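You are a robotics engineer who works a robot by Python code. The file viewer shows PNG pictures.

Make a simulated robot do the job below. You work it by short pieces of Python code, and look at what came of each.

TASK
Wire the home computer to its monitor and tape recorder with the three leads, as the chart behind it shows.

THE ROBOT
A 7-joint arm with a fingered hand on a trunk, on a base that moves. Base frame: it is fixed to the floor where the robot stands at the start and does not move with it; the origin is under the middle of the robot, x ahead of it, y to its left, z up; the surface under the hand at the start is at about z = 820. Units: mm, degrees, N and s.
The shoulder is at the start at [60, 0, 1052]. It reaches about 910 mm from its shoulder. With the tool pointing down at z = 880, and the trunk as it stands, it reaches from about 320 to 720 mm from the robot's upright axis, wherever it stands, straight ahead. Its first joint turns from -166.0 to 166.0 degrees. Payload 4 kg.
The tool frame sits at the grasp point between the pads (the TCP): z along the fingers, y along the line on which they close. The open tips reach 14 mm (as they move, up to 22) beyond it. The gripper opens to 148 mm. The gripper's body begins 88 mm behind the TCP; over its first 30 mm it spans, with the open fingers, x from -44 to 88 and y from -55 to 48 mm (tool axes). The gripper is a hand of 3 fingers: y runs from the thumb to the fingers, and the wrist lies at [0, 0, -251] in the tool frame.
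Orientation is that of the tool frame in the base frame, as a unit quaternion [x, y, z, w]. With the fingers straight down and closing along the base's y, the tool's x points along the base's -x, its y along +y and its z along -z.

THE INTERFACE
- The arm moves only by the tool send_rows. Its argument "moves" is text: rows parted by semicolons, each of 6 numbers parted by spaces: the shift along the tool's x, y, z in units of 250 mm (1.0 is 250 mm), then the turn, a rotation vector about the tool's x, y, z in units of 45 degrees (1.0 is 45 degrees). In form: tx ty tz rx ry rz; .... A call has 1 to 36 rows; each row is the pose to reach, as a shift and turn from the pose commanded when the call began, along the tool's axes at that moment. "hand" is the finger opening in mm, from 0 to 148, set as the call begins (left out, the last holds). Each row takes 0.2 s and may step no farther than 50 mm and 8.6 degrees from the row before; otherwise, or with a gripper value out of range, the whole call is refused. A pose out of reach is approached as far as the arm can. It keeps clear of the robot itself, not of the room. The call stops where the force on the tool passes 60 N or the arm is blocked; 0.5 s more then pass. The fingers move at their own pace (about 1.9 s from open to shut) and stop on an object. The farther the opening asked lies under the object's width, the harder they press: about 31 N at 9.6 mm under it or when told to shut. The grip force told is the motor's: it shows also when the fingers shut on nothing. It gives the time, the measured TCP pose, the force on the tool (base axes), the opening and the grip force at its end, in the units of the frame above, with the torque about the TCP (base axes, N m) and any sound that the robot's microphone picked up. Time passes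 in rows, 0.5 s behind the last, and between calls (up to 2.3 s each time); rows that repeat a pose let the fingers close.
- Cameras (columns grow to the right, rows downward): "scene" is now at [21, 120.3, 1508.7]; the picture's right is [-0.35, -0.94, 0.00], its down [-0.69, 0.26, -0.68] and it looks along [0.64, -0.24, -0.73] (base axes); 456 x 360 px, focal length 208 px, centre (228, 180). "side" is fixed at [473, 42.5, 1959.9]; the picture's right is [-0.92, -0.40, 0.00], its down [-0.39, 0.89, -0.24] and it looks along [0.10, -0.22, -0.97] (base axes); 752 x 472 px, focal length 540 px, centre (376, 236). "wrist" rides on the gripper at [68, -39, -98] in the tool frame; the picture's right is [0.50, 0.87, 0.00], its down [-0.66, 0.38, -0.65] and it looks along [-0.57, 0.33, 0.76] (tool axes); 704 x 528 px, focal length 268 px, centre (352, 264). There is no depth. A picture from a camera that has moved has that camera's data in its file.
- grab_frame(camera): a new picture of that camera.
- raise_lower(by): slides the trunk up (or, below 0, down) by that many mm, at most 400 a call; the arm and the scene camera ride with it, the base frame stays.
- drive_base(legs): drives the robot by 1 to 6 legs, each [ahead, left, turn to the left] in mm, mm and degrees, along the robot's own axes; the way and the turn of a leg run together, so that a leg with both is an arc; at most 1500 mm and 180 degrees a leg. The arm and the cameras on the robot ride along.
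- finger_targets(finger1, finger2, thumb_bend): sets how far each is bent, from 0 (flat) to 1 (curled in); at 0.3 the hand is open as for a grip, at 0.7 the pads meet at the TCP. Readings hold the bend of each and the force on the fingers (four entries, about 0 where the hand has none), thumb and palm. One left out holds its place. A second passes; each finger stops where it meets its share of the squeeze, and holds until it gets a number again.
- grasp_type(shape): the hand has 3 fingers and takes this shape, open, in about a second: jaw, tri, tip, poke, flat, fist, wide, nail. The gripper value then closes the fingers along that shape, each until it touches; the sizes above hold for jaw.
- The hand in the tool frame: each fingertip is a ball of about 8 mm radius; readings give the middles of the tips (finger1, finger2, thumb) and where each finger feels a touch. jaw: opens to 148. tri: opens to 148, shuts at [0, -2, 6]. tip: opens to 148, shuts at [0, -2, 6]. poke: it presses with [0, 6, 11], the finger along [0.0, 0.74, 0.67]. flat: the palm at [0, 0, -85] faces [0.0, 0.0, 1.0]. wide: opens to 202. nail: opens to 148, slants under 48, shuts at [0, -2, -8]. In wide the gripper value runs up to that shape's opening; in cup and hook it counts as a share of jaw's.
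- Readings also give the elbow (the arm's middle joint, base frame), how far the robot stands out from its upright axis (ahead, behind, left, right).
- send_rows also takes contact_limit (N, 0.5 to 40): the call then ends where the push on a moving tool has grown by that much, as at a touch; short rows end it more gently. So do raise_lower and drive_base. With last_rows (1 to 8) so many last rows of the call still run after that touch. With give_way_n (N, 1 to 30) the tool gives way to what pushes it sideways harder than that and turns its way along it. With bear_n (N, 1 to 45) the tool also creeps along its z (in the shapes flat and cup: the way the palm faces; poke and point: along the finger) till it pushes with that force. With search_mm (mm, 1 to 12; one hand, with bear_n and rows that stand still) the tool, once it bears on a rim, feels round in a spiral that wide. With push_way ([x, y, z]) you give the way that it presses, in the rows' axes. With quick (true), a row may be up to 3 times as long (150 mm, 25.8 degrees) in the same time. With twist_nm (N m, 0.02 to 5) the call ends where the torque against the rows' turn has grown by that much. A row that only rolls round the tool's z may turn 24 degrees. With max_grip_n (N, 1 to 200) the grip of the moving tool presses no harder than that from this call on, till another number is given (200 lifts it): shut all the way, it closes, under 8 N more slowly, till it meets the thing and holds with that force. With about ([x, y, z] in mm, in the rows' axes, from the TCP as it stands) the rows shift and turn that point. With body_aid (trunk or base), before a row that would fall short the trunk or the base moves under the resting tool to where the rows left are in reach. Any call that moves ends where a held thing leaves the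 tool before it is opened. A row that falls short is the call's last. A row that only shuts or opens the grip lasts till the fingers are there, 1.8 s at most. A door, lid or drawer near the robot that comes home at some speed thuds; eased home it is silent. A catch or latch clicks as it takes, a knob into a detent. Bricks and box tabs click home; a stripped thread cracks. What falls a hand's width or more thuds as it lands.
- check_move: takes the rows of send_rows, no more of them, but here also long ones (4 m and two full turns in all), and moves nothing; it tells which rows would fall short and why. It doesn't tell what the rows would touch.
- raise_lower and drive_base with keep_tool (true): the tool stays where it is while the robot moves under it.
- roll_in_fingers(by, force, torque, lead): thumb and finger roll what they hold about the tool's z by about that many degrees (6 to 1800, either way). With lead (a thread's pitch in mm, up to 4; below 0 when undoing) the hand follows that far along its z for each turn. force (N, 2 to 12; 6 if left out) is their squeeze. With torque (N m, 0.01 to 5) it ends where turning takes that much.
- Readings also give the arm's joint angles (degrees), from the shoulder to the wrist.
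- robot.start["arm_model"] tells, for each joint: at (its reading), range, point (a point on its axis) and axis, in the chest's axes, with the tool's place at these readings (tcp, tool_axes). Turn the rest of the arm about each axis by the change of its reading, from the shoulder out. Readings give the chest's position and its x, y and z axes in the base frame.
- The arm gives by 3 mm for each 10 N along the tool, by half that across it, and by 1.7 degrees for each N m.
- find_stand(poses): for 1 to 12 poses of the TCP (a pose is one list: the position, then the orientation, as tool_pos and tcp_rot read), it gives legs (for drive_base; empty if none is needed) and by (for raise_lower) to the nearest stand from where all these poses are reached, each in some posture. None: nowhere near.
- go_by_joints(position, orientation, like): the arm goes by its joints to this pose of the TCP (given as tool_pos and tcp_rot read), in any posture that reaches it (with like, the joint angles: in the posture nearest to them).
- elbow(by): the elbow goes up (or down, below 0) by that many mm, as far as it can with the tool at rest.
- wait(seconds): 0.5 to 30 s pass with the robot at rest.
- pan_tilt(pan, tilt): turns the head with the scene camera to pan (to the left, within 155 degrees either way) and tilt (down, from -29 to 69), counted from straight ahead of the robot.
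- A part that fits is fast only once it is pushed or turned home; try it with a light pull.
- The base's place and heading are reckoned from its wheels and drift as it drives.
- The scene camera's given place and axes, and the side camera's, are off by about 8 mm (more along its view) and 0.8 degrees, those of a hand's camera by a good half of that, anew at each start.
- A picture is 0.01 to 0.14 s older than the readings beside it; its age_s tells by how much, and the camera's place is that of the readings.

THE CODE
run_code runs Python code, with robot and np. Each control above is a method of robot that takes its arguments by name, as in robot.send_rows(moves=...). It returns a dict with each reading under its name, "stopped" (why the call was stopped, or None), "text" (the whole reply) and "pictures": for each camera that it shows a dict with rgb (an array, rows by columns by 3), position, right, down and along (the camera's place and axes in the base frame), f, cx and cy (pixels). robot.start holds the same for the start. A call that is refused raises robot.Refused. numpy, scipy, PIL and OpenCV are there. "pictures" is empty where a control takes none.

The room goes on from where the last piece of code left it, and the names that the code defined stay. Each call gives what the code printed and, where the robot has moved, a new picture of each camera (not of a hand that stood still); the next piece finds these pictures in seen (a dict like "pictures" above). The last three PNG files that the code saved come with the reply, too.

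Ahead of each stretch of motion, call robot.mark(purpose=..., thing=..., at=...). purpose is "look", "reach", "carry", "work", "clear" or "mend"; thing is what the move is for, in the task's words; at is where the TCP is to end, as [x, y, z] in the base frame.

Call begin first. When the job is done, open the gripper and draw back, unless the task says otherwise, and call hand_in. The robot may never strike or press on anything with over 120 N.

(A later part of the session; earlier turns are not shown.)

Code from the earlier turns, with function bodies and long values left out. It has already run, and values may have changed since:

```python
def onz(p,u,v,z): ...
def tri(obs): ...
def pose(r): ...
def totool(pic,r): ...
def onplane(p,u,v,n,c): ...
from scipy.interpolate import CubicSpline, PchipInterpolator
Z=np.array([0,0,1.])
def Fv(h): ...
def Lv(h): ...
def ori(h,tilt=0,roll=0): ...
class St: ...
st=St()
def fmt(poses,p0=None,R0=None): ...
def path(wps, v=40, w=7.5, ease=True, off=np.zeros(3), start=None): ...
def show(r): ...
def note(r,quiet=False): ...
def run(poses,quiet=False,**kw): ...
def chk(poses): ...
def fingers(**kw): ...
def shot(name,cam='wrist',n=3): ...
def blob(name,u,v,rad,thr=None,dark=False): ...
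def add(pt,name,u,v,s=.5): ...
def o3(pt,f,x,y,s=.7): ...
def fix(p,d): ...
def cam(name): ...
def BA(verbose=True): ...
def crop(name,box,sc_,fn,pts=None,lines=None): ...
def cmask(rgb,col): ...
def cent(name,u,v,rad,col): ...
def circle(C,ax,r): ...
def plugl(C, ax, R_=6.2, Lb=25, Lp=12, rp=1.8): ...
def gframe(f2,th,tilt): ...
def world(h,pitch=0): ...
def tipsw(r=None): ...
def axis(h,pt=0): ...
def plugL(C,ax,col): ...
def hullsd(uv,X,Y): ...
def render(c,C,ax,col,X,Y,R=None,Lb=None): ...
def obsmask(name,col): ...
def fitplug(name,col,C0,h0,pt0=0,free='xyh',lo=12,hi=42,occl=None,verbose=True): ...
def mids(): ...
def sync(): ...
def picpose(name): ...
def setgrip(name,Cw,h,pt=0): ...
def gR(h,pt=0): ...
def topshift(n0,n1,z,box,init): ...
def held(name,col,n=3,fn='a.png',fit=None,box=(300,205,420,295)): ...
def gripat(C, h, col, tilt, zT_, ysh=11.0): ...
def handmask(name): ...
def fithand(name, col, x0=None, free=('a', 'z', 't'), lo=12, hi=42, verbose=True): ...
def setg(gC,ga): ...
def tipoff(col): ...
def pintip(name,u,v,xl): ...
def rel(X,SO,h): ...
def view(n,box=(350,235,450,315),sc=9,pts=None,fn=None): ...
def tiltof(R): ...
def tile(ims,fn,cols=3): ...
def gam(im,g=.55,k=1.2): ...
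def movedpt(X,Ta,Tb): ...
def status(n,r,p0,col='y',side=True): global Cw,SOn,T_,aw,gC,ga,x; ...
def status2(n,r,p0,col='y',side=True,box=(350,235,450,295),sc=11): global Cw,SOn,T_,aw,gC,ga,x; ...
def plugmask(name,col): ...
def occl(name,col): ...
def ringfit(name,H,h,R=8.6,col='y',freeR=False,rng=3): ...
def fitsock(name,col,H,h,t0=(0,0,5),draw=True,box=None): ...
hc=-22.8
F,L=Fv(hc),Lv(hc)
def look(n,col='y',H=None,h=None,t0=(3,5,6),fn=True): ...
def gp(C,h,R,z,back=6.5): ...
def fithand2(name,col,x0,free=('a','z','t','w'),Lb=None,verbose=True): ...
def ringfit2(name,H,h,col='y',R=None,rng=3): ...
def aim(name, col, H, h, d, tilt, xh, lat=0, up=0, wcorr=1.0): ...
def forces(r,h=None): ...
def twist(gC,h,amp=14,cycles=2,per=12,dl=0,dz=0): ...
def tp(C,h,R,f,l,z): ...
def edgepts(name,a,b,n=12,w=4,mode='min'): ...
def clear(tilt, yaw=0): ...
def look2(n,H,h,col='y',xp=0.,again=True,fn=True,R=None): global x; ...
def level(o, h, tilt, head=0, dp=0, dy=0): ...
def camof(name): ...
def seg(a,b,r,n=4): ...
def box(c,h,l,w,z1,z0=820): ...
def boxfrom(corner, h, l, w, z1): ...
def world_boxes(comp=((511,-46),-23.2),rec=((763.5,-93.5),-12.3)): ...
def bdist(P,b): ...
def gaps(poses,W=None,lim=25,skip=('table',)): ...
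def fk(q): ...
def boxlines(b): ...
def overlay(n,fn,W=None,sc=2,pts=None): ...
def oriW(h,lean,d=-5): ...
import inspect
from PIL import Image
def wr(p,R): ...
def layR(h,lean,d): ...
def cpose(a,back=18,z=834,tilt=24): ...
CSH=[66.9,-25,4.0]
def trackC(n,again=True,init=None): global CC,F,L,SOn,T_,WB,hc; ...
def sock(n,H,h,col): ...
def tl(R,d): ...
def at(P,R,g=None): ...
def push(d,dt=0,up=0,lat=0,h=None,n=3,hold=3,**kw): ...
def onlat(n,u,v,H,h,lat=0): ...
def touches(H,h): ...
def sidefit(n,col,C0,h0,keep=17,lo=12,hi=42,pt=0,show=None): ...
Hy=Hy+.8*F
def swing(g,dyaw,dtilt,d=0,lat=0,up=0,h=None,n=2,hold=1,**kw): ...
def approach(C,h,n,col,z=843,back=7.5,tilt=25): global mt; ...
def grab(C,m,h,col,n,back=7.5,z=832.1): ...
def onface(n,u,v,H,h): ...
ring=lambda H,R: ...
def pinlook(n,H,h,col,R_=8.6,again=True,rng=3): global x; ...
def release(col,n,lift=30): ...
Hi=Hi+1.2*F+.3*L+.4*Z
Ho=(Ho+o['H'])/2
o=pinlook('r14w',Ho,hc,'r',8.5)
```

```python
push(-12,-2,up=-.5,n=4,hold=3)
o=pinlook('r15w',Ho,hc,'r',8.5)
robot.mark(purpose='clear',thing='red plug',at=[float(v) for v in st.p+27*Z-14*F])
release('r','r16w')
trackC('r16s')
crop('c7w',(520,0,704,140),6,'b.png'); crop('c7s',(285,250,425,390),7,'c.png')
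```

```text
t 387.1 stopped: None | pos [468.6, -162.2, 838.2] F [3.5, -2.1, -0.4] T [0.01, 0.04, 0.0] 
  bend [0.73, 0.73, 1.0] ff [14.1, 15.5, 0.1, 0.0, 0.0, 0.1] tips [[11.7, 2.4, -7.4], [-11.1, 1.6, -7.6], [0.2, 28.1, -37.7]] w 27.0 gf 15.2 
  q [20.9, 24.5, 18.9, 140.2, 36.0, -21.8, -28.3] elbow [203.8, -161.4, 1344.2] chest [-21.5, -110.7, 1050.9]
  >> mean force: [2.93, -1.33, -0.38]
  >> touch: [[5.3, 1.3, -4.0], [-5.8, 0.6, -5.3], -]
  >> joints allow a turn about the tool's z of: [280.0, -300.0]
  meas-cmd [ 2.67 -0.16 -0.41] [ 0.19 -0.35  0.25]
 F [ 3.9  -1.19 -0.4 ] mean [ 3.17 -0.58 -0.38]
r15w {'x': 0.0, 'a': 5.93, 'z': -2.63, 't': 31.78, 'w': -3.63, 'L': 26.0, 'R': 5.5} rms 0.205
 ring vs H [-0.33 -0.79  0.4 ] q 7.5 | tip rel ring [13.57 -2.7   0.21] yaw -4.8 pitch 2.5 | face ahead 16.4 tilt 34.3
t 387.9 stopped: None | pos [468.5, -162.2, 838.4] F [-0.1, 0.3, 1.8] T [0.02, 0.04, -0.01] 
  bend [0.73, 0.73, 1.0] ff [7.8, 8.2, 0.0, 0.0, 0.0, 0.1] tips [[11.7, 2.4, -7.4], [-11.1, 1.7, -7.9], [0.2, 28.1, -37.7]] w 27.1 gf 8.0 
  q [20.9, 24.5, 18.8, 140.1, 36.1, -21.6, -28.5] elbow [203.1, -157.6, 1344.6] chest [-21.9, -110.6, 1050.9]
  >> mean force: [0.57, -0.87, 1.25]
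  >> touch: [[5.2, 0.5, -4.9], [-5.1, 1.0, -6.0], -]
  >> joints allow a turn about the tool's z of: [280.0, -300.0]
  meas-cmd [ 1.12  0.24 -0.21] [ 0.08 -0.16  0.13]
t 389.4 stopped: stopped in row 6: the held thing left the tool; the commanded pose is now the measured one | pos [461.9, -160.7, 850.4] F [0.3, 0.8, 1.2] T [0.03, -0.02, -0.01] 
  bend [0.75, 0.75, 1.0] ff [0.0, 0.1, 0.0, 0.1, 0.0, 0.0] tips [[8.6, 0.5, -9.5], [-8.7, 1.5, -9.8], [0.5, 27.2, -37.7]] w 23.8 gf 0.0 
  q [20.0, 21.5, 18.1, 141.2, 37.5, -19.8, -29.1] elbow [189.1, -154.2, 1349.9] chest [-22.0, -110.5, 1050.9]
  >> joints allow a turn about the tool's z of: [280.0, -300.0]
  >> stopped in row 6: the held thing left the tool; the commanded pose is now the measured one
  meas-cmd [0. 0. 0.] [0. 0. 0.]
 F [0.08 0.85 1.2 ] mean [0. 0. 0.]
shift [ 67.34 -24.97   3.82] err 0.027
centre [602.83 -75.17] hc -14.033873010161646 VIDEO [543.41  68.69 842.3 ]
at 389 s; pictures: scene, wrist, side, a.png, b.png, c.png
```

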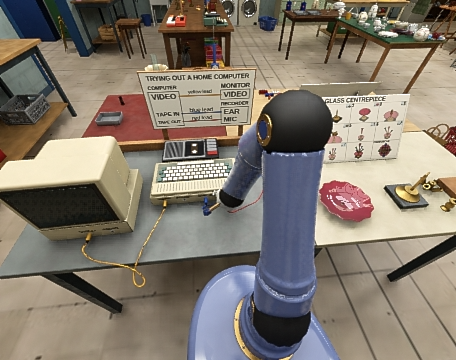

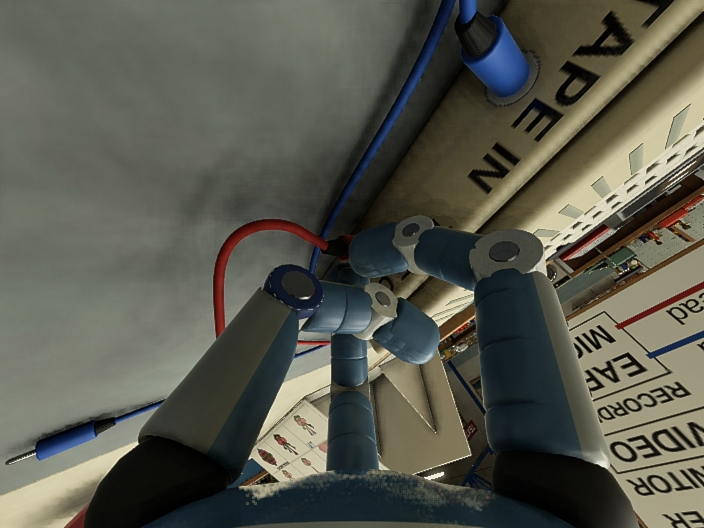

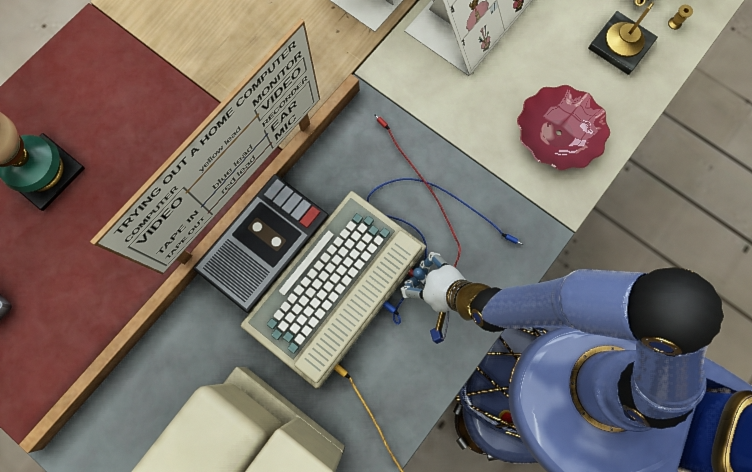

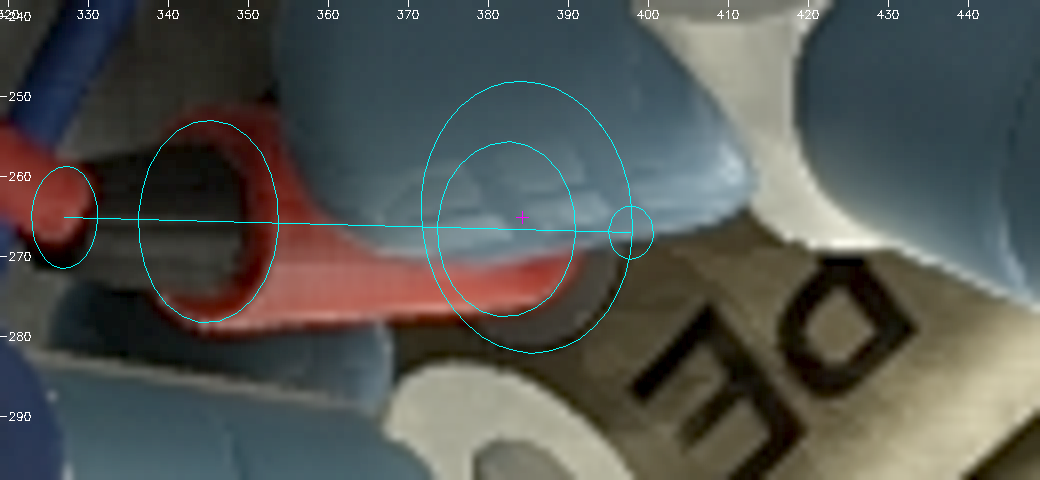

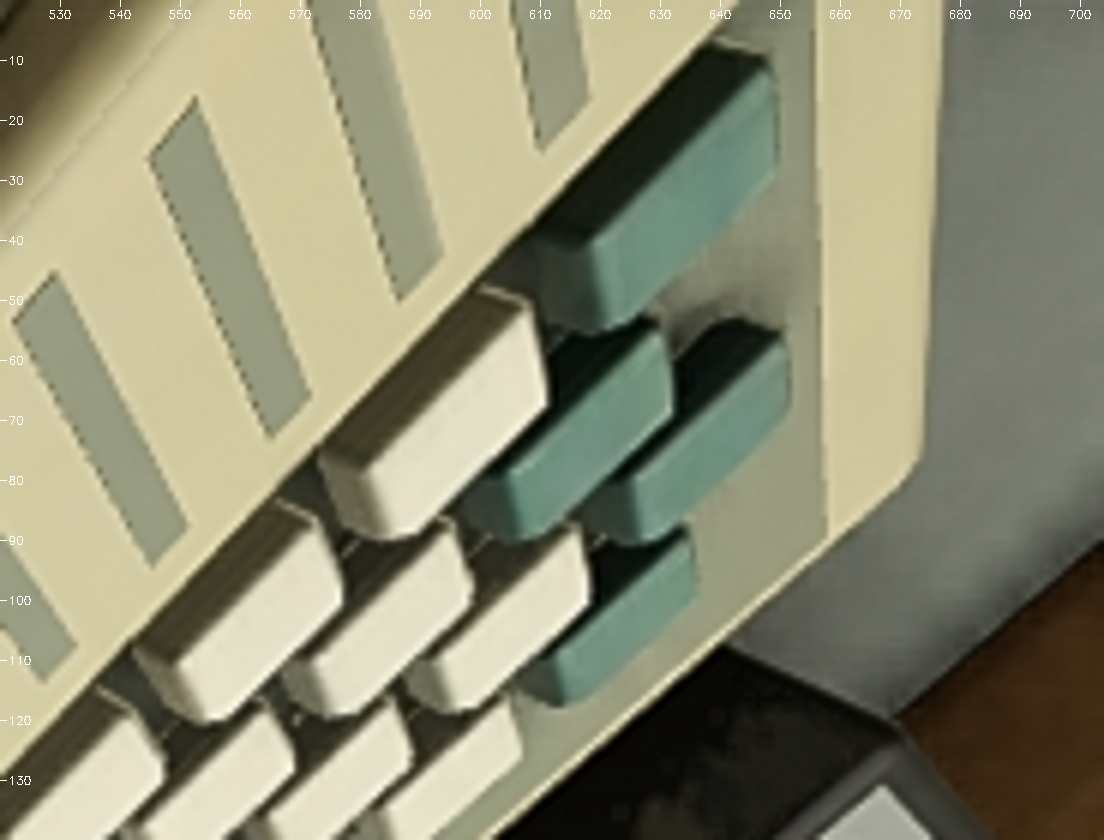

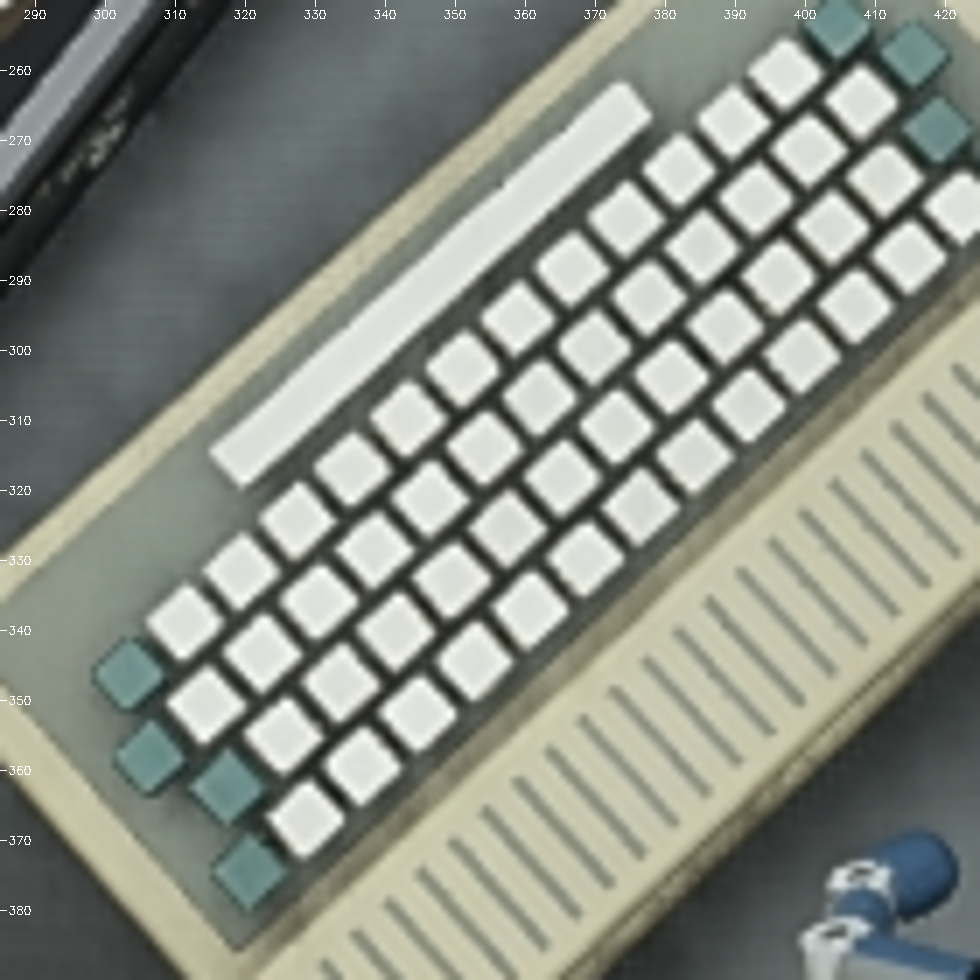

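```python
cs=dict(cam('c7s')); cs['position']=cs['position']+[1.5,3.5,0]
for nm,w_,s_ in (('key row1',(635,32),(320.5,375)),('key row2',(618,72),(317.3,362.5)),('key row3',(638.5,73),(306.3,358.3)),('key row4',(624.5,103),(303.3,346.3)),('far-left corner',(673.5,77),(272,342.5)),('deck corner',(658,89.5),(283,338.5))):
    print(nm,tri([(cam('c7w'),*w_),(cs,*s_)]))
# quasi-static pull, frame: f forward, l left, origin = computer centre now
def sim(wps,mu=.5,c=110,cof=(0,0),rf=10,span=33):
    X=np.zeros(3); log=[]; pts=np.array(wps,float); s=np.r_[0,np.cumsum(np.linalg.norm(np.diff(pts[:,:2],axis=0),axis=1))]
    cs_=PchipInterpolator(s,pts); mg=99; prev=None
    for t in np.arange(0,s[-1],.25):
        f,l,a=cs_(t); a=np.radians(a); fin=[np.array([f-sg*span*np.sin(a),l+sg*span*np.cos(a)]) for sg in (1,-1)]
        for k,q in enumerate(fin):
            if -107-rf<q[1]<151+rf: mg=min(mg,98-q[0]-rf)
        for it in range(4):
          for k,q in enumerate(fin+[np.array([98.,151.]),np.array([98.,-107.])]):
            n=np.array([np.cos(X[2]),np.sin(X[2])]); tt=np.array([-n[1],n[0]]); r=q-X[:2]; pen=98+(rf if k<2 else 0)-r@n
            if pen<=0 or abs(r@tt)>178: continue
            r=r-n*(rf if k<2 else 0)-(cof[0]*n+cof[1]*tt); rp=np.array([-r[1],r[0]]); M=np.eye(2)+np.outer(rp,rp)/c**2
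            slip=(q-prev[k])@tt if (k<2 and prev is not None and it==0) else 0
            J=np.linalg.solve(M,-pen*n+slip*tt); fn=-J@n; ft=J@tt
            if fn<=0 or abs(ft)>mu*fn:
                d=-n+np.sign(ft)*mu*tt; J=d*pen/(-(M@d)@n)
            X+=np.r_[J,J@rp/c**2]
        prev=fin; 
        if abs(t%40)<.2: log.append(np.round([X[0],X[1],np.degrees(X[2])]))
    return np.round([X[0],X[1],np.degrees(X[2])],1),round(mg,1),log
wps=[(112,-158,0),(70,-154,0),(50,-110,-4),(40,-30,-6),(22,20,-3),(-4,32,0)]
for mu in (.3,.6,1.):
    for cof in ((0,0),(-10,0)): print(mu,cof,sim(wps,mu,cof=cof)[:2])
print(sim(wps)[2])
```

```text
key row1 (array([558.55,  98.86, 881.8 ]), [array([ 0.1, -0.1]), array([ 0., -0.])])
key row2 (array([574.31,  80.29, 881.16]), [array([-0.2,  0.2]), array([-0. ,  0.1])])
key row3 (array([597.22,  81.77, 881.67]), [array([-0.3,  0.3]), array([-0. ,  0.1])])
key row4 (array([612.5 ,  63.66, 881.63]), [array([-0.5,  0.5]), array([-0.1,  0.2])])
far-left corner (array([673.5 ,  82.08, 871.48]), [array([-0.4,  0.4]), array([-0.1,  0.1])])
deck corner (array([656.72,  69.89, 875.56]), [array([-5.5,  5.3]), array([-1. ,  1.8])])
0.3 (0, 0) (array([-113.1,   47.9,   -3.6]), np.float64(23.2))
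0.3 (-10, 0) (array([-112.9,   47. ,   -3.1]), np.float64(23.2))
0.6 (0, 0) (array([-111.5,   75.2,   -2. ]), np.float64(23.2))
0.6 (-10, 0) (array([-111.7,   75.3,   -0.8]), np.float64(23.2))
1.0 (0, 0) (array([-110. ,  106.3,   -2.6]), np.float64(23.2))
1.0 (-10, 0) (array([-110.4,  104.9,   -2.1]), np.float64(23.2))
[array([0., 0., 0.]), array([-20.,  12.,  -7.]), array([-33.,  21., -11.]), array([-44.,  30., -13.]), array([-55.,  39., -12.]), array([-71.,  51.,  -9.]), array([-97.,  65.,  -4.])]
at 389 s; pictures: none, as the robot has not moved
```

```python
def plan(D1,r1,l2,l3,a=-4): return [(112,-158,0),(110-D1/2,-158-r1/2,0),(110-D1,-158-r1,0),(110-D1+14,-158-r1+14,0),(80,-90,-3),(82,l2-25,-5),(80,l2,-5),(66,l2+(l3-l2)*.1,-5),(30,(l2+l3)/2,a/2-1),(-4,l3,-1)]
for args in ((70,0,15,15),(70,15,15,15),(80,10,25,25),(80,20,25,25),(90,20,35,35),(90,30,35,35),(80,20,25,35)):
    print(args,[ (sim(plan(*args),mu,cof=cof)[0].tolist()) for mu,cof in ((.3,(0,0)),(.6,(0,0)),(1.,(-10,0)))],sim(plan(*args),.5)[1], sim(plan(*args)[:3],.5)[0])
```

```text
(70, 0, 15, 15) [[-115.2, 4.1, -4.6], [-116.9, 6.7, -6.7], [-117.4, 10.0, -7.6]] 3.1 [-35.3  19.5 -13.9]
(70, 15, 15, 15) [[-113.4, -4.0, -2.3], [-114.6, -11.3, -3.1], [-115.8, -9.6, -4.2]] 3.1 [-36.4   7.  -13.2]
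(80, 10, 25, 25) [[-114.3, 3.0, -3.1], [-117.5, -6.3, -5.2], [-119.0, -3.8, -6.5]] 3.1 [-41.2  13.6 -15.3]
(80, 20, 25, 25) [[-112.7, -4.7, -1.2], [-115.6, -17.5, -3.1], [-117.2, -16.8, -4.3]] 3.1 [-42.    4.9 -14.8]
(90, 20, 35, 35) [[-112.9, -0.7, -1.4], [-117.7, -16.2, -4.2], [-119.7, -15.5, -5.4]] 3.1 [-46.6   7.1 -16.9]
(90, 30, 35, 35) [[-112.5, -6.2, -0.8], [-114.9, -23.3, -2.3], [-116.5, -22.0, -3.2]] 3.1 [-44.   -1.2 -17.8]
(80, 20, 25, 35) [[-112.4, -1.5, -0.8], [-112.6, -11.3, -0.8], [-113.6, -11.7, -1.7]] 3.1 [-42.    4.9 -14.8]
at 389 s; pictures: none, as the robot has not moved
```

```python
C0c=np.r_[CC+[2.5,2.5],0]; print((Hi-C0c)@F,(Ho-C0c)@F,(Hy-C0c)@F)
gH=np.array([0,19,15.])
def hook(f,l,z,a=0,tilt=-3): 
    R=ori(hc+a,tilt); return C0c+f*F+l*L+z*Z-R@gH,R
sync(); p=st.p.copy()
hv=hook(115,-159,915,0,-2)
P=path([(p+40*Z-14*F,ori(hc,28)),((540,-205,935),ori(hc,12)),hv],v=34,w=7.5); print(len(P),hv[0],wr(*hv),wr(*hook(115,-159,864,0,-3)),gaps(P,skip=())); t=robot.check_move(moves=fmt(P+[hook(115,-159,864,0,-3)]))['text']; print(t)
if 'every row' in t:
    robot.mark(purpose='reach',thing='home computer',at=[float(v) for v in hook(115,-159,864)[0]])
    run(P,max_grip_n=30)
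    fingers(finger1=0.,finger2=0.)
    shot('h1w','wrist',3); shot('h1s','side',3); overlay('h1w','a.png')
```

```text
-95.7075979269445 -95.2687904053954 -96.66442564795847
11 [ 660.43 -250.33  930.65] (array([ 669., -252., 1182.]), 660) (array([ 673., -254., 1131.]), 656) {('f1', 'comp'): (10.7, 0), ('f1', 'comprear'): (7.3, 0), ('f2', 'comp'): (11.2, 0), ('f2', 'comprear'): (8.2, 0), ('th', 'comp'): (21.5, 0), ('th', 'comprear'): (19.3, 0)}
every row is in reach
fingertips at the last pose, as now bent (base frame): [[664.0, -242.0, 890.0], [660.0, -259.0, 890.0], [689.0, -257.0, 915.0]]
t 392.9 stopped: None | pos [660.5, -249.0, 929.5] F [1.1, 1.5, 0.0] T [-0.03, 0.01, 0.04] 
  bend [0.75, 0.75, 1.0] ff [0.0, 0.0, 0.1, 0.0, 0.0, 0.0] tips [[8.6, 0.5, -9.5], [-8.7, 1.5, -9.8], [0.5, 28.3, -37.9]] w 25.3 gf 0.1 
  q [6.0, 67.8, -32.3, 26.0, 29.4, 91.9, -5.2] elbow [357.1, -162.8, 1150.2] chest [-21.7, -110.5, 1051.2]
  >> joints allow a turn about the tool's z of: [180.0, -170.0]
  meas-cmd [ 0.07  1.33 -1.15] [ 0.    0.04 -0.03]
t 394.1 stopped: None | pos [660.8, -249.0, 929.6] F [0.3, -0.1, 0.8] T [-0.02, -0.01, -0.03] 
  bend [0.4, 0.4, 1.0] ff [0.1, 0.1, 0.1, 0.0, 0.0, 0.0] tips [[55.6, 31.2, 5.5], [-55.5, 30.8, 4.3], [-0.5, 29.1, -38.4]] w 54.6 gf 0.0 
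  q [5.9, 67.7, -32.3, 26.1, 29.4, 91.8, -5.3] elbow [357.1, -162.8, 1150.2] chest [-21.7, -110.6, 1051.2]
  >> mean force: [-0.04, -0.11, 0.33]
at 394 s; pictures: scene, wrist, side, a.png
```

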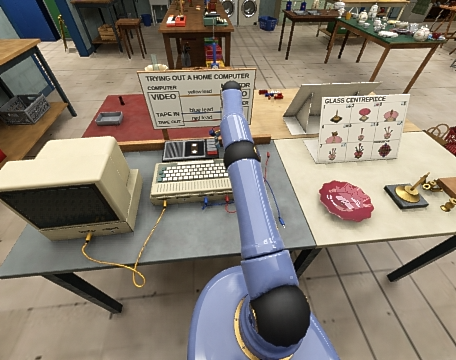

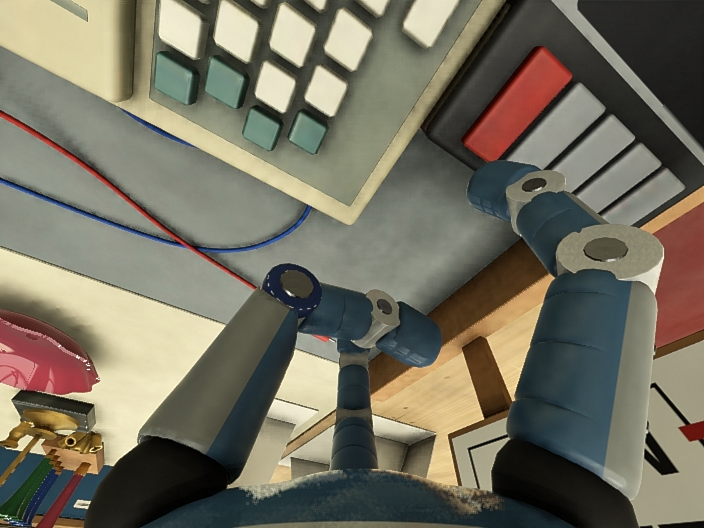

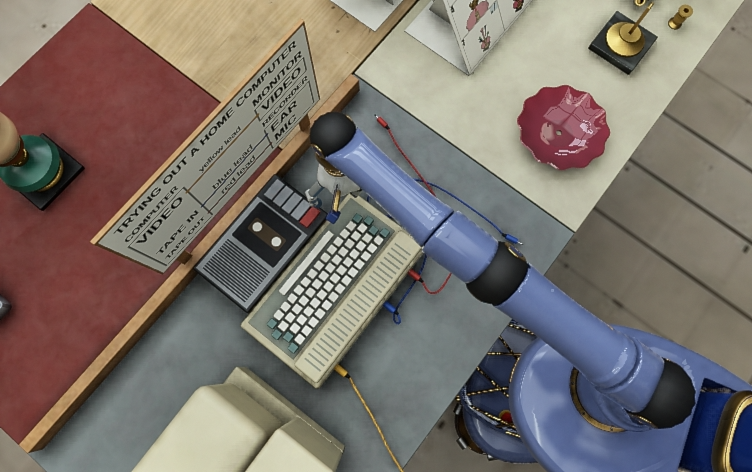

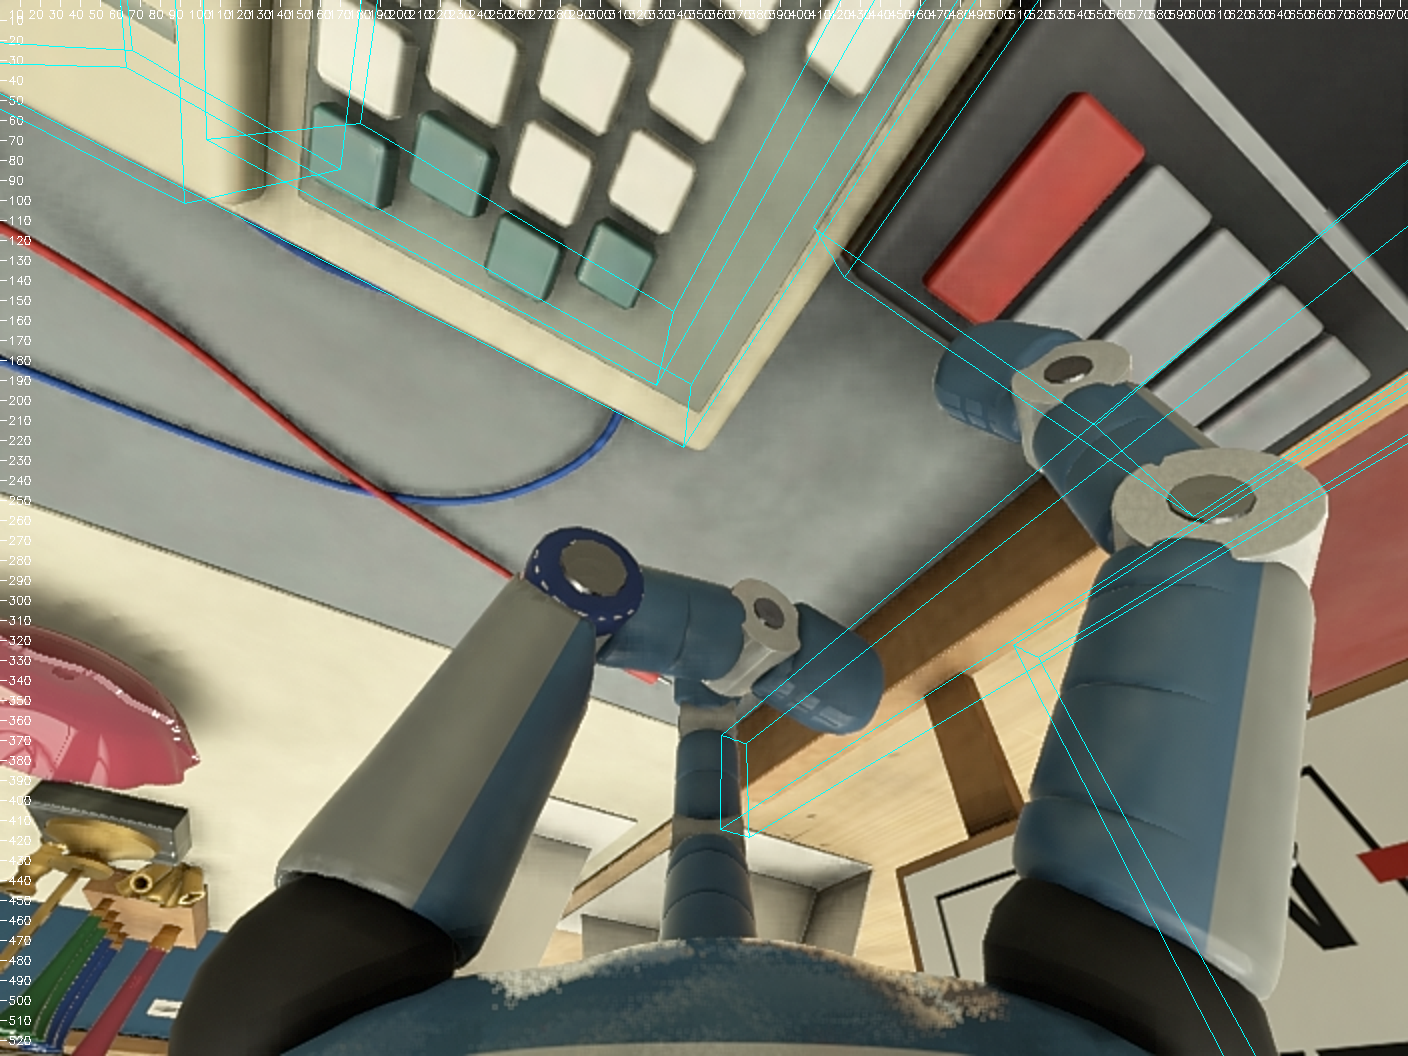

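```python
fingers(finger1=0.,finger2=0.)
if st.r['bend'][0]>.05: fingers(finger1=0.,finger2=0.)
shot('h2w','wrist',3); shot('h2s','side',3)
c=cam('h1w')
for nm,uv,z in (('comp corner',(351,227),870),('comp edge',(420,131),868),('rec corner',(421,130),878),('rec right edge',(475,171),878),('red key',(462,142),890)): print(nm,rel(onz(c,*uv,z),C0c,hc))
print([rel(t_,C0c,hc) for t_ in tipsw(st.r)])
Image.fromarray(gam(crop('h2w',(200,60,704,460),2,None),.8,1.05)).save('a.png')
```

```text
t 395.4 stopped: None | pos [660.8, -249.0, 929.6] F [-0.2, -0.3, 0.5] T [0.02, 0.01, 0.03] 
  bend [0.04, 0.05, 1.0] ff [0.1, 0.0, 0.1, 0.0, 0.0, 0.1] tips [[95.9, 54.9, -12.4], [-95.1, 55.8, -11.3], [0.0, 28.5, -39.4]] w 88.3 gf 0.0 
  q [5.9, 67.7, -32.3, 26.1, 29.4, 91.8, -5.3] elbow [357.1, -162.8, 1150.2] chest [-21.7, -110.6, 1051.2]
  >> mean force: [0.04, 0.04, 0.15]
comp corner [ 103.68 -176.45  870.  ]
comp edge [ 105.67 -105.26  868.  ]
rec corner [ 102.9  -103.63  878.  ]
rec right edge [ 141.99 -104.7   878.  ]
red key [119.56 -96.62 890.  ]
[array([151.92, -61.74, 940.03]), array([ 152.7 , -252.74,  938.92]), array([ 126.46, -157.63,  967.96])]
at 395 s; pictures: scene, wrist, side, a.png
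```

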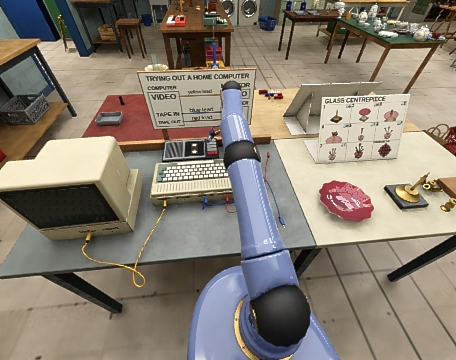

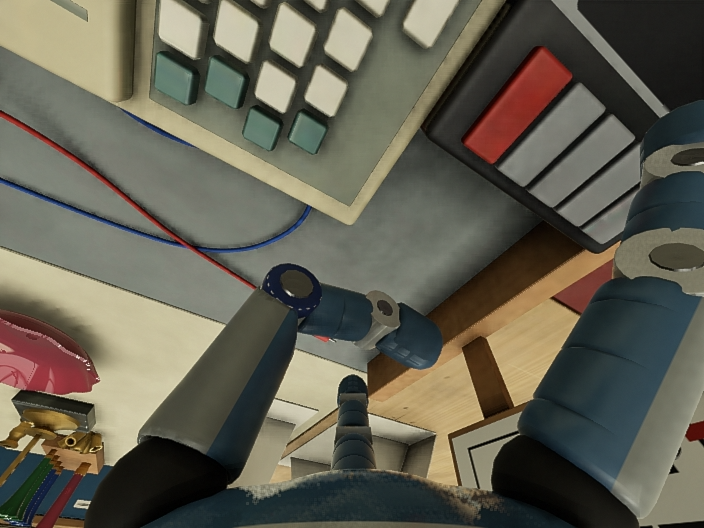

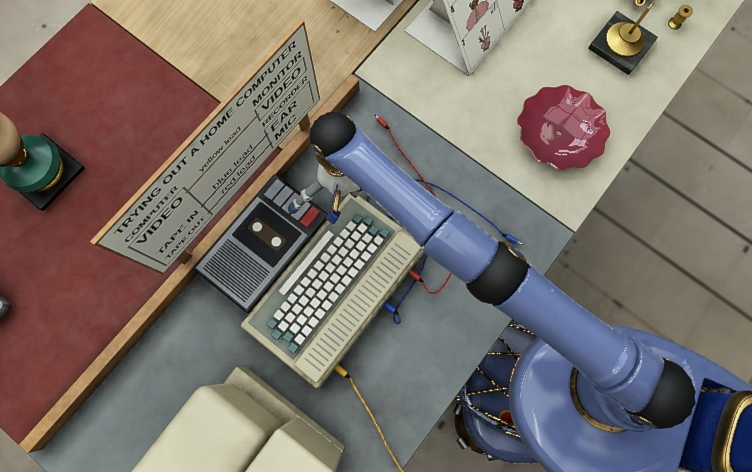

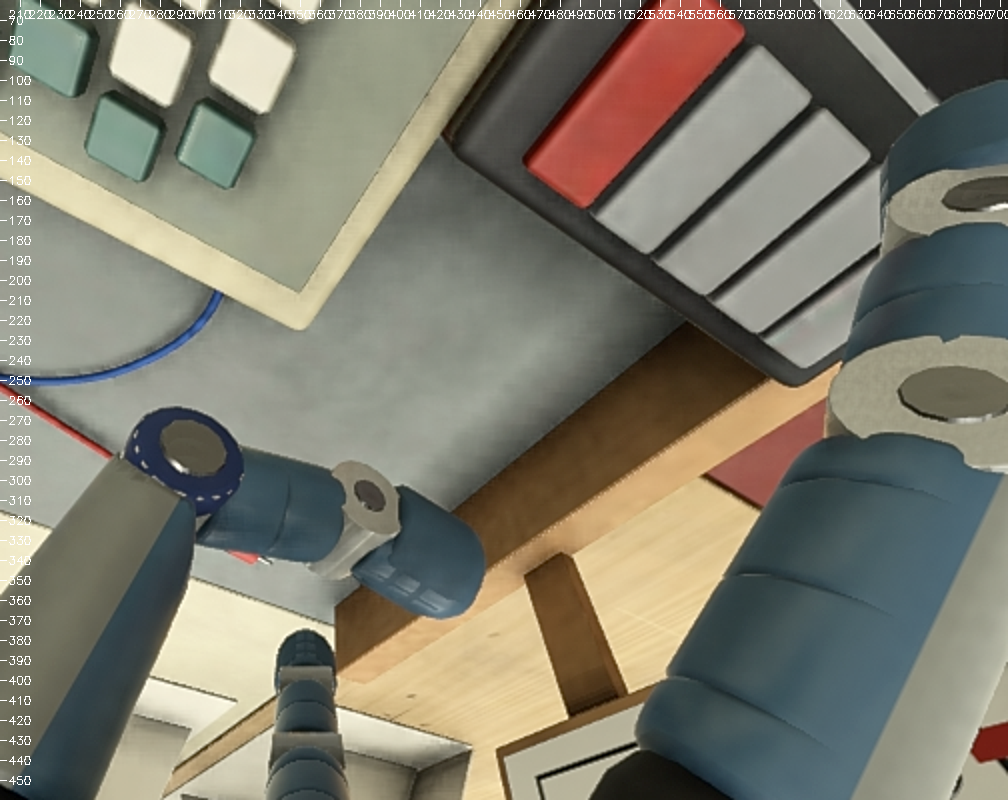

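```python
note(robot.grasp_type(shape='flat'))
print([rel(t_,C0c,hc) for t_ in tipsw(st.r)])
```

```text
t 396.3 stopped: None | pos [660.8, -249.0, 929.6] F [-0.4, -0.1, 0.5] T [0.02, -0.03, -0.04] 
  bend [0.58, 0.59, 0.77] ff [0.0, 0.1, 0.0, 0.0, 0.1, 0.0] tips [[16.2, 14.1, 16.0], [-18.0, 10.6, 15.5], [-0.3, 30.2, -7.9]] w 0.0 gf 0.1 
  q [5.9, 67.7, -32.3, 26.1, 29.4, 91.8, -5.3] elbow [357.1, -162.8, 1150.2] chest [-21.7, -110.6, 1051.2]
[array([ 110.1 , -141.43,  913.11]), array([ 106.61, -175.62,  913.73]), array([ 127.03, -157.93,  936.42])]
at 396 s; pictures: scene, wrist, side
```

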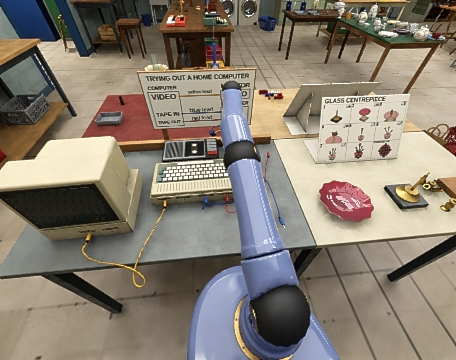

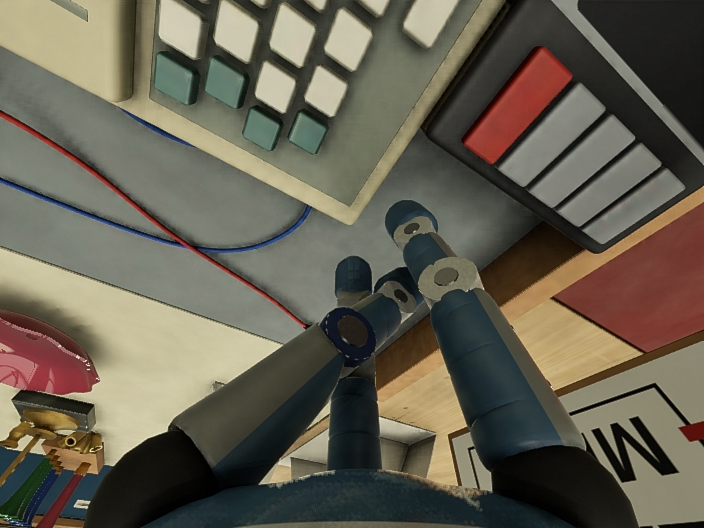

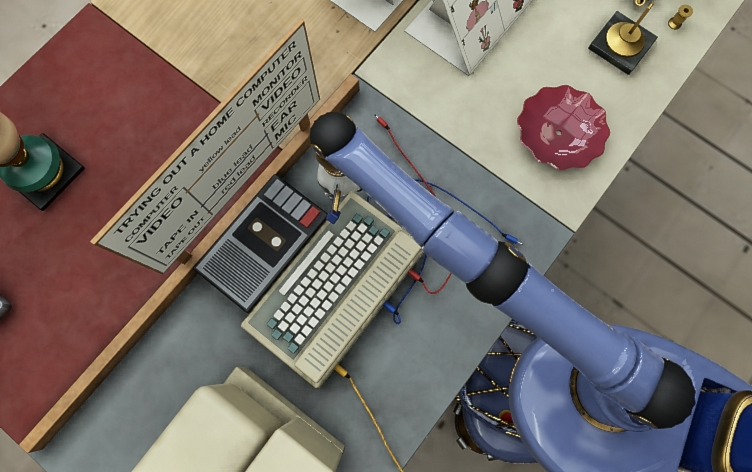

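```python
fingers(thumb_bend=1.0)
if st.r['bend'][2]<.97: fingers(thumb_bend=1.0)
print([rel(t_,C0c,hc) for t_ in tipsw(st.r)])
shot('h3w','wrist',3)
```

```text
t 397.5 stopped: None | pos [660.8, -249.0, 929.6] F [-0.1, 0.2, -0.5] T [-0.01, 0.01, 0.01] 
  bend [0.6, 0.6, 1.0] ff [0.0, 0.0, 0.0, 0.1, 0.1, 0.1] tips [[13.6, 11.8, 14.7], [-16.5, 8.2, 14.8], [0.4, 27.5, -32.9]] w 37.0 gf 0.1 
  q [5.9, 67.7, -32.3, 26.1, 29.4, 91.8, -5.3] elbow [357.1, -162.8, 1150.2] chest [-21.7, -110.6, 1051.2]
  >> mean force: [0.25, -0.01, -0.27]
[array([ 107.85, -144.02,  914.49]), array([ 104.23, -174.12,  914.52]), array([ 125.23, -157.23,  961.5 ])]
at 398 s; pictures: scene, wrist, side
```

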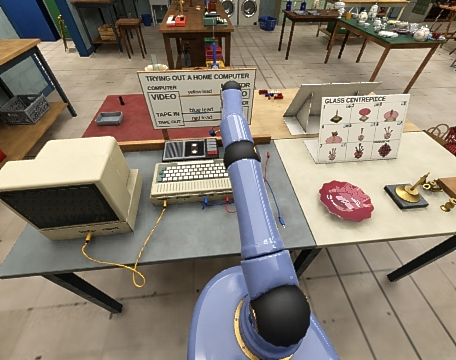

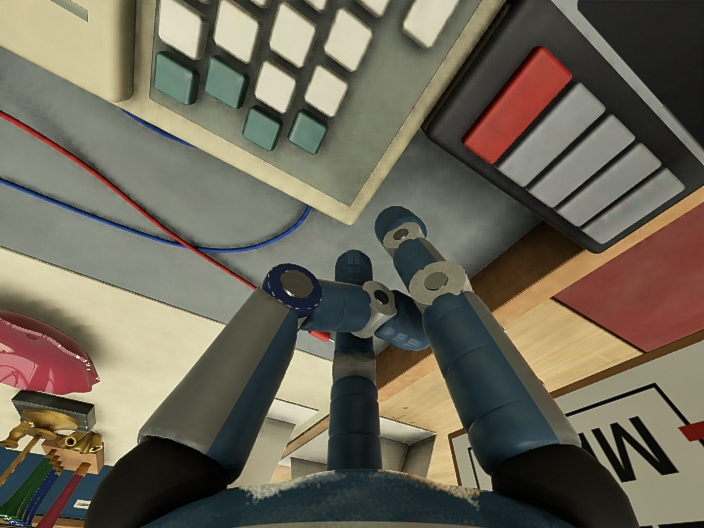

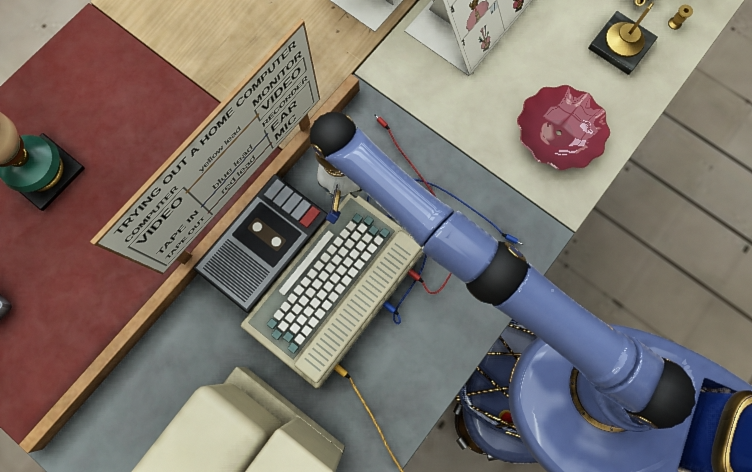

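```python
C0c=C0c+4*F+1.5*L; gH=np.array([-1.4,10,14.7])
def plan(D1,r1,l2,l3): return [(114,-141,0),(110-D1/2,-141-r1/2,-3),(110-D1,-141-r1,-6),(110-D1+14,-141-r1+14,-6),(78,-90,-6),(81,l2-25,-6),(79,l2,-6),(66,l2+(l3-l2)*.1,-6),(30,(l2+l3)/2,-4),(-4,l3,-2)]
for args in ((72,5,30,30),(72,5,35,35),(78,8,40,40),(78,8,40,30),(78,15,40,40),(84,10,45,40)):
    print(args,[ (sim(plan(*args),mu,cof=cof,span=15)[0].tolist()) for mu,cof in ((.3,(0,0)),(.6,(0,0)),(1.,(-10,0)))],sim(plan(*args),.5,span=15)[1], sim(plan(*args)[:3],.5,span=15)[0])
```

```text
(72, 5, 30, 30) [[-115.1, 3.2, -4.8], [-116.1, 2.9, -5.9], [-116.8, 6.3, -7.1]] 5.4 [-35.8  15.5 -13.7]
(72, 5, 35, 35) [[-114.3, 2.6, -3.4], [-115.5, 1.9, -4.6], [-116.3, 5.4, -5.7]] 5.4 [-35.8  15.5 -13.7]
(78, 8, 40, 40) [[-114.4, 3.1, -3.1], [-116.5, -2.3, -4.7], [-117.6, 0.7, -5.8]] 5.4 [-39.1  14.3 -14.7]
(78, 8, 40, 30) [[-114.8, 3.6, -4.4], [-119.0, -7.2, -7.4], [-120.0, -3.5, -8.7]] 5.4 [-39.1  14.3 -14.7]
(78, 15, 40, 40) [[-113.4, -1.6, -1.9], [-115.1, -10.3, -3.1], [-116.3, -8.5, -4.2]] 5.4 [-39.6   8.2 -14.3]
(84, 10, 45, 40) [[-114.7, 4.3, -3.6], [-119.0, -7.5, -6.4], [-120.3, -4.5, -7.6]] 5.4 [-42.4  13.9 -15.7]
at 398 s; pictures: none, as the robot has not moved
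```

```python
P=path([hook(114,-140.5,885,0,0),hook(114,-140.5,863,0,0)],v=18,ease=False)
Q=path([hook(72,-144,863,-3,-3),hook(35,-147,863,-6,-6)],v=8,ease=False,start=P[-1])
t=robot.check_move(moves=fmt(P+Q))['text']; print(t)
if 'every row' in t:
    r=run(P,contact_limit=5); forces(r,hc)
    if not r['stopped']:
        robot.mark(purpose='work',thing='home computer',at=[float(v) for v in Q[-1][0]])
        r=run(Q,contact_limit=16); forces(r,hc); touches(C0c,hc)
        shot('h4w','wrist',3); shot('h4s','side',4); T4,a4=topshift('0side','h4s',880,(470,620,-120,80),(45,-3,-10))
```

```text
every row is in reach
fingertips at the last pose, as now bent (base frame): [[615.0, -210.0, 862.0], [601.0, -236.0, 863.0], [630.0, -229.0, 908.0]]
t 400.6 stopped: None | pos [677.2, -232.5, 877.0] F [0.2, -0.6, -0.4] T [0.02, 0.01, 0.04] 
  bend [0.6, 0.6, 1.0] ff [0.0, 0.1, 0.1, 0.0, 0.1, 0.1] tips [[13.6, 11.8, 14.7], [-16.5, 8.2, 14.8], [0.0, 28.1, -37.5]] w 42.2 gf 0.1 
  q [3.1, 69.9, -31.3, 31.6, 29.5, 82.8, -4.8] elbow [361.8, -145.0, 1135.3] chest [-21.7, -110.6, 1051.2]
  >> joints allow a turn about the tool's z of: [180.0, -170.0]
  meas-cmd [ 0.46 -0.15 -0.7 ] [0.18 0.14 0.23]
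 F [ 0.34 -0.53 -0.4 ] mean [0. 0. 0.]
t 404.2 stopped: None | pos [602.9, -220.0, 877.9] F [4.7, -3.8, 0.2] T [-0.05, -0.05, 0.0] 
  bend [0.6, 0.58, 1.0] ff [2.7, 3.0, 0.0, 0.0, 0.1, 0.1] tips [[10.8, 16.5, 14.5], [-17.9, 14.5, 16.2], [0.0, 28.1, -37.5]] w 40.3 gf 3.1 
  q [-4.4, 56.1, -32.5, 62.0, 27.7, 74.6, -5.8] elbow [335.2, -105.8, 1212.1] chest [-21.3, -110.9, 1051.2]
  >> touch: [[12.1, 10.3, 15.7], [-16.7, 8.3, 16.1], -]
  >> joints allow a turn about the tool's z of: [190.0, -190.0]
  meas-cmd [ 2.44 -0.91 -0.76] [-0.35 -0.26  0.23]
 F [ 5.48 -2.55  0.2 ] mean [0. 0. 0.]
touch [array([  39.24, -133.93,  861.21]), array([  34.33, -162.38,  861.13]), None] tips [array([  45.37, -135.85,  861.8 ]), array([  40.33, -164.2 ,  860.43])]
shift [ 43.37 -10.94  -8.32] err 0.022
at 404 s; pictures: scene, wrist, side
```

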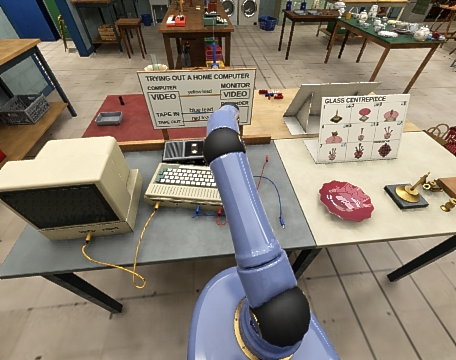

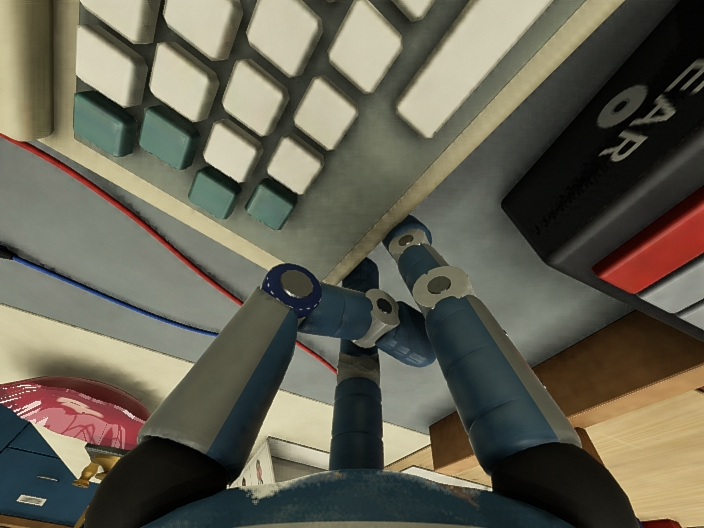

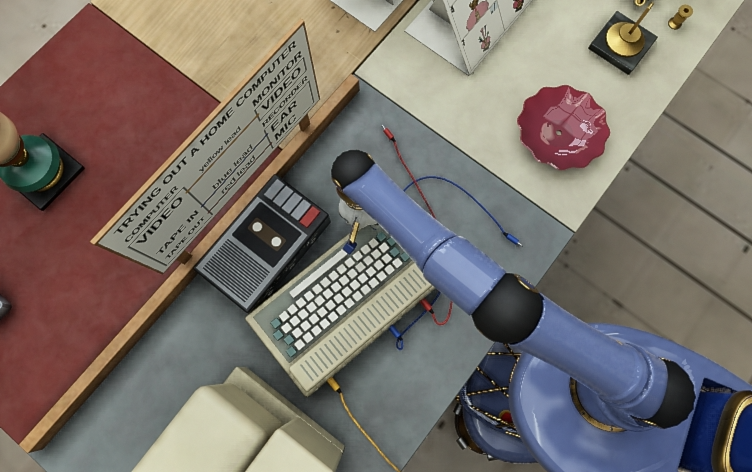

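```python
X4=rel(T4([533.5,-49.5,880]),np.r_[CC,880],hc); th4=a4-CSH[2]; print(X4,th4)
src=inspect.getsource(sim).replace('def sim(wps,','def sim2(wps,X0,').replace('X=np.zeros(3);','X=np.array(X0,float);'); exec(src)
X0=[X4[0],X4[1],np.radians(th4)]
def plan2(l2,l3,l4,fe=-12): return [(60,-100,-6),(74,-30,-6),(80,l2,-6),(72,l2+2,-6),(35,l3,-3),(fe,l4,0)]
for args in ((25,25,25),(25,32,40),(25,38,50),(30,36,40),(30,40,45)):
    print(args,[sim2(plan2(*args),X0,mu,cof=cof,span=sp,rf=6.5)[0].tolist() for mu,cof,sp in ((.4,(0,0),1),(.8,(0,0),1),(.4,(0,0),15),(.8,(-10,0),15))])
```

```text
[-33.26   8.9    0.  ] -12.133545720740258
(25, 25, 25) [[-120.8, -1.1, -7.3], [-120.8, -1.1, -7.3], [-119.7, -7.2, -3.7], [-120.7, -6.6, -4.7]]
(25, 32, 40) [[-118.1, 6.1, -2.7], [-118.1, 6.1, -2.7], [-116.1, 1.2, 0.5], [-116.6, -0.1, -0.3]]
(25, 38, 50) [[-116.2, 10.9, 0.4], [-116.2, 10.9, 0.4], [-115.6, 8.8, 2.0], [-115.7, 7.0, 1.6]]
(30, 36, 40) [[-118.5, 1.4, -2.9], [-118.5, 1.4, -2.9], [-116.2, -3.5, 0.4], [-117.0, -4.3, -0.5]]
(30, 40, 45) [[-117.4, 3.7, -1.3], [-117.4, 3.7, -1.3], [-116.0, 0.8, 0.9], [-116.1, -1.0, 0.6]]
at 404 s; pictures: none, as the robot has not moved
```

```python
P=path([hook(52,-132,863,-6,-5),hook(66,-70,863,-6,-4),hook(76,-10,863,-6,-3),hook(80,24,863,-6,-3)],v=16,ease=True)
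Q=path([hook(68,27,863,-6,-5),hook(30,33,863,-3,-7),hook(-17,41,863,0,-8)],v=8,ease=False,start=P[-1])
t=robot.check_move(moves=fmt(P+Q))['text']; print(len(P),len(Q),t)
if 'every row' in t:
    robot.mark(purpose='reach',thing='home computer',at=[float(v) for v in P[-1][0]])
    r=run(P); forces(r,hc); touches(C0c,hc)
    if not r['stopped']:
        robot.mark(purpose='work',thing='home computer',at=[float(v) for v in Q[-1][0]])
        r=run(Q,contact_limit=18); forces(r,hc); touches(C0c,hc)
        shot('h5w','wrist',3); shot('h5s','side',4); T5,a5=topshift('0side','h5s',880,(470,520,-150,100),(-40,3,2))
        print(T5([533.5,-49.5,880]),rel(T5([533.5,-49.5,880]),np.r_[CC,880],hc),a5-CSH[2])
```

```text
14 13 every row is in reach
fingertips at the last pose, as now bent (base frame): [[613.0, -18.0, 862.0], [603.0, -45.0, 861.0], [628.0, -33.0, 913.0]]
t 405.4 stopped: stopped in row 4: the held thing left the tool; the commanded pose is now the measured one | pos [618.6, -208.6, 878.3] F [0.5, -0.7, 0.1] T [-0.02, 0.03, 0.0] 
  bend [0.6, 0.61, 1.0] ff [0.0, 0.0, 0.1, 0.0, 0.0, 0.1] tips [[12.7, 12.1, 15.4], [-14.9, 7.9, 15.0], [0.0, 28.1, -37.5]] w 42.1 gf 0.1 
  q [-4.1, 58.5, -31.8, 56.8, 27.8, 76.5, -3.4] elbow [342.6, -106.5, 1203.3] chest [-21.4, -110.4, 1051.2]
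  >> joints allow a turn about the tool's z of: [190.0, -190.0]
  >> stopped in row 4: the held thing left the tool; the commanded pose is now the measured one
  meas-cmd [0. 0. 0.] [0. 0. 0.]
 F [ 0.65 -0.56  0.1 ] mean [0. 0. 0.]
touch [] tips [array([  53.7 , -118.66,  861.81]), array([  46.8 , -145.7 ,  862.71])]
at 405 s; pictures: scene, wrist, side
```

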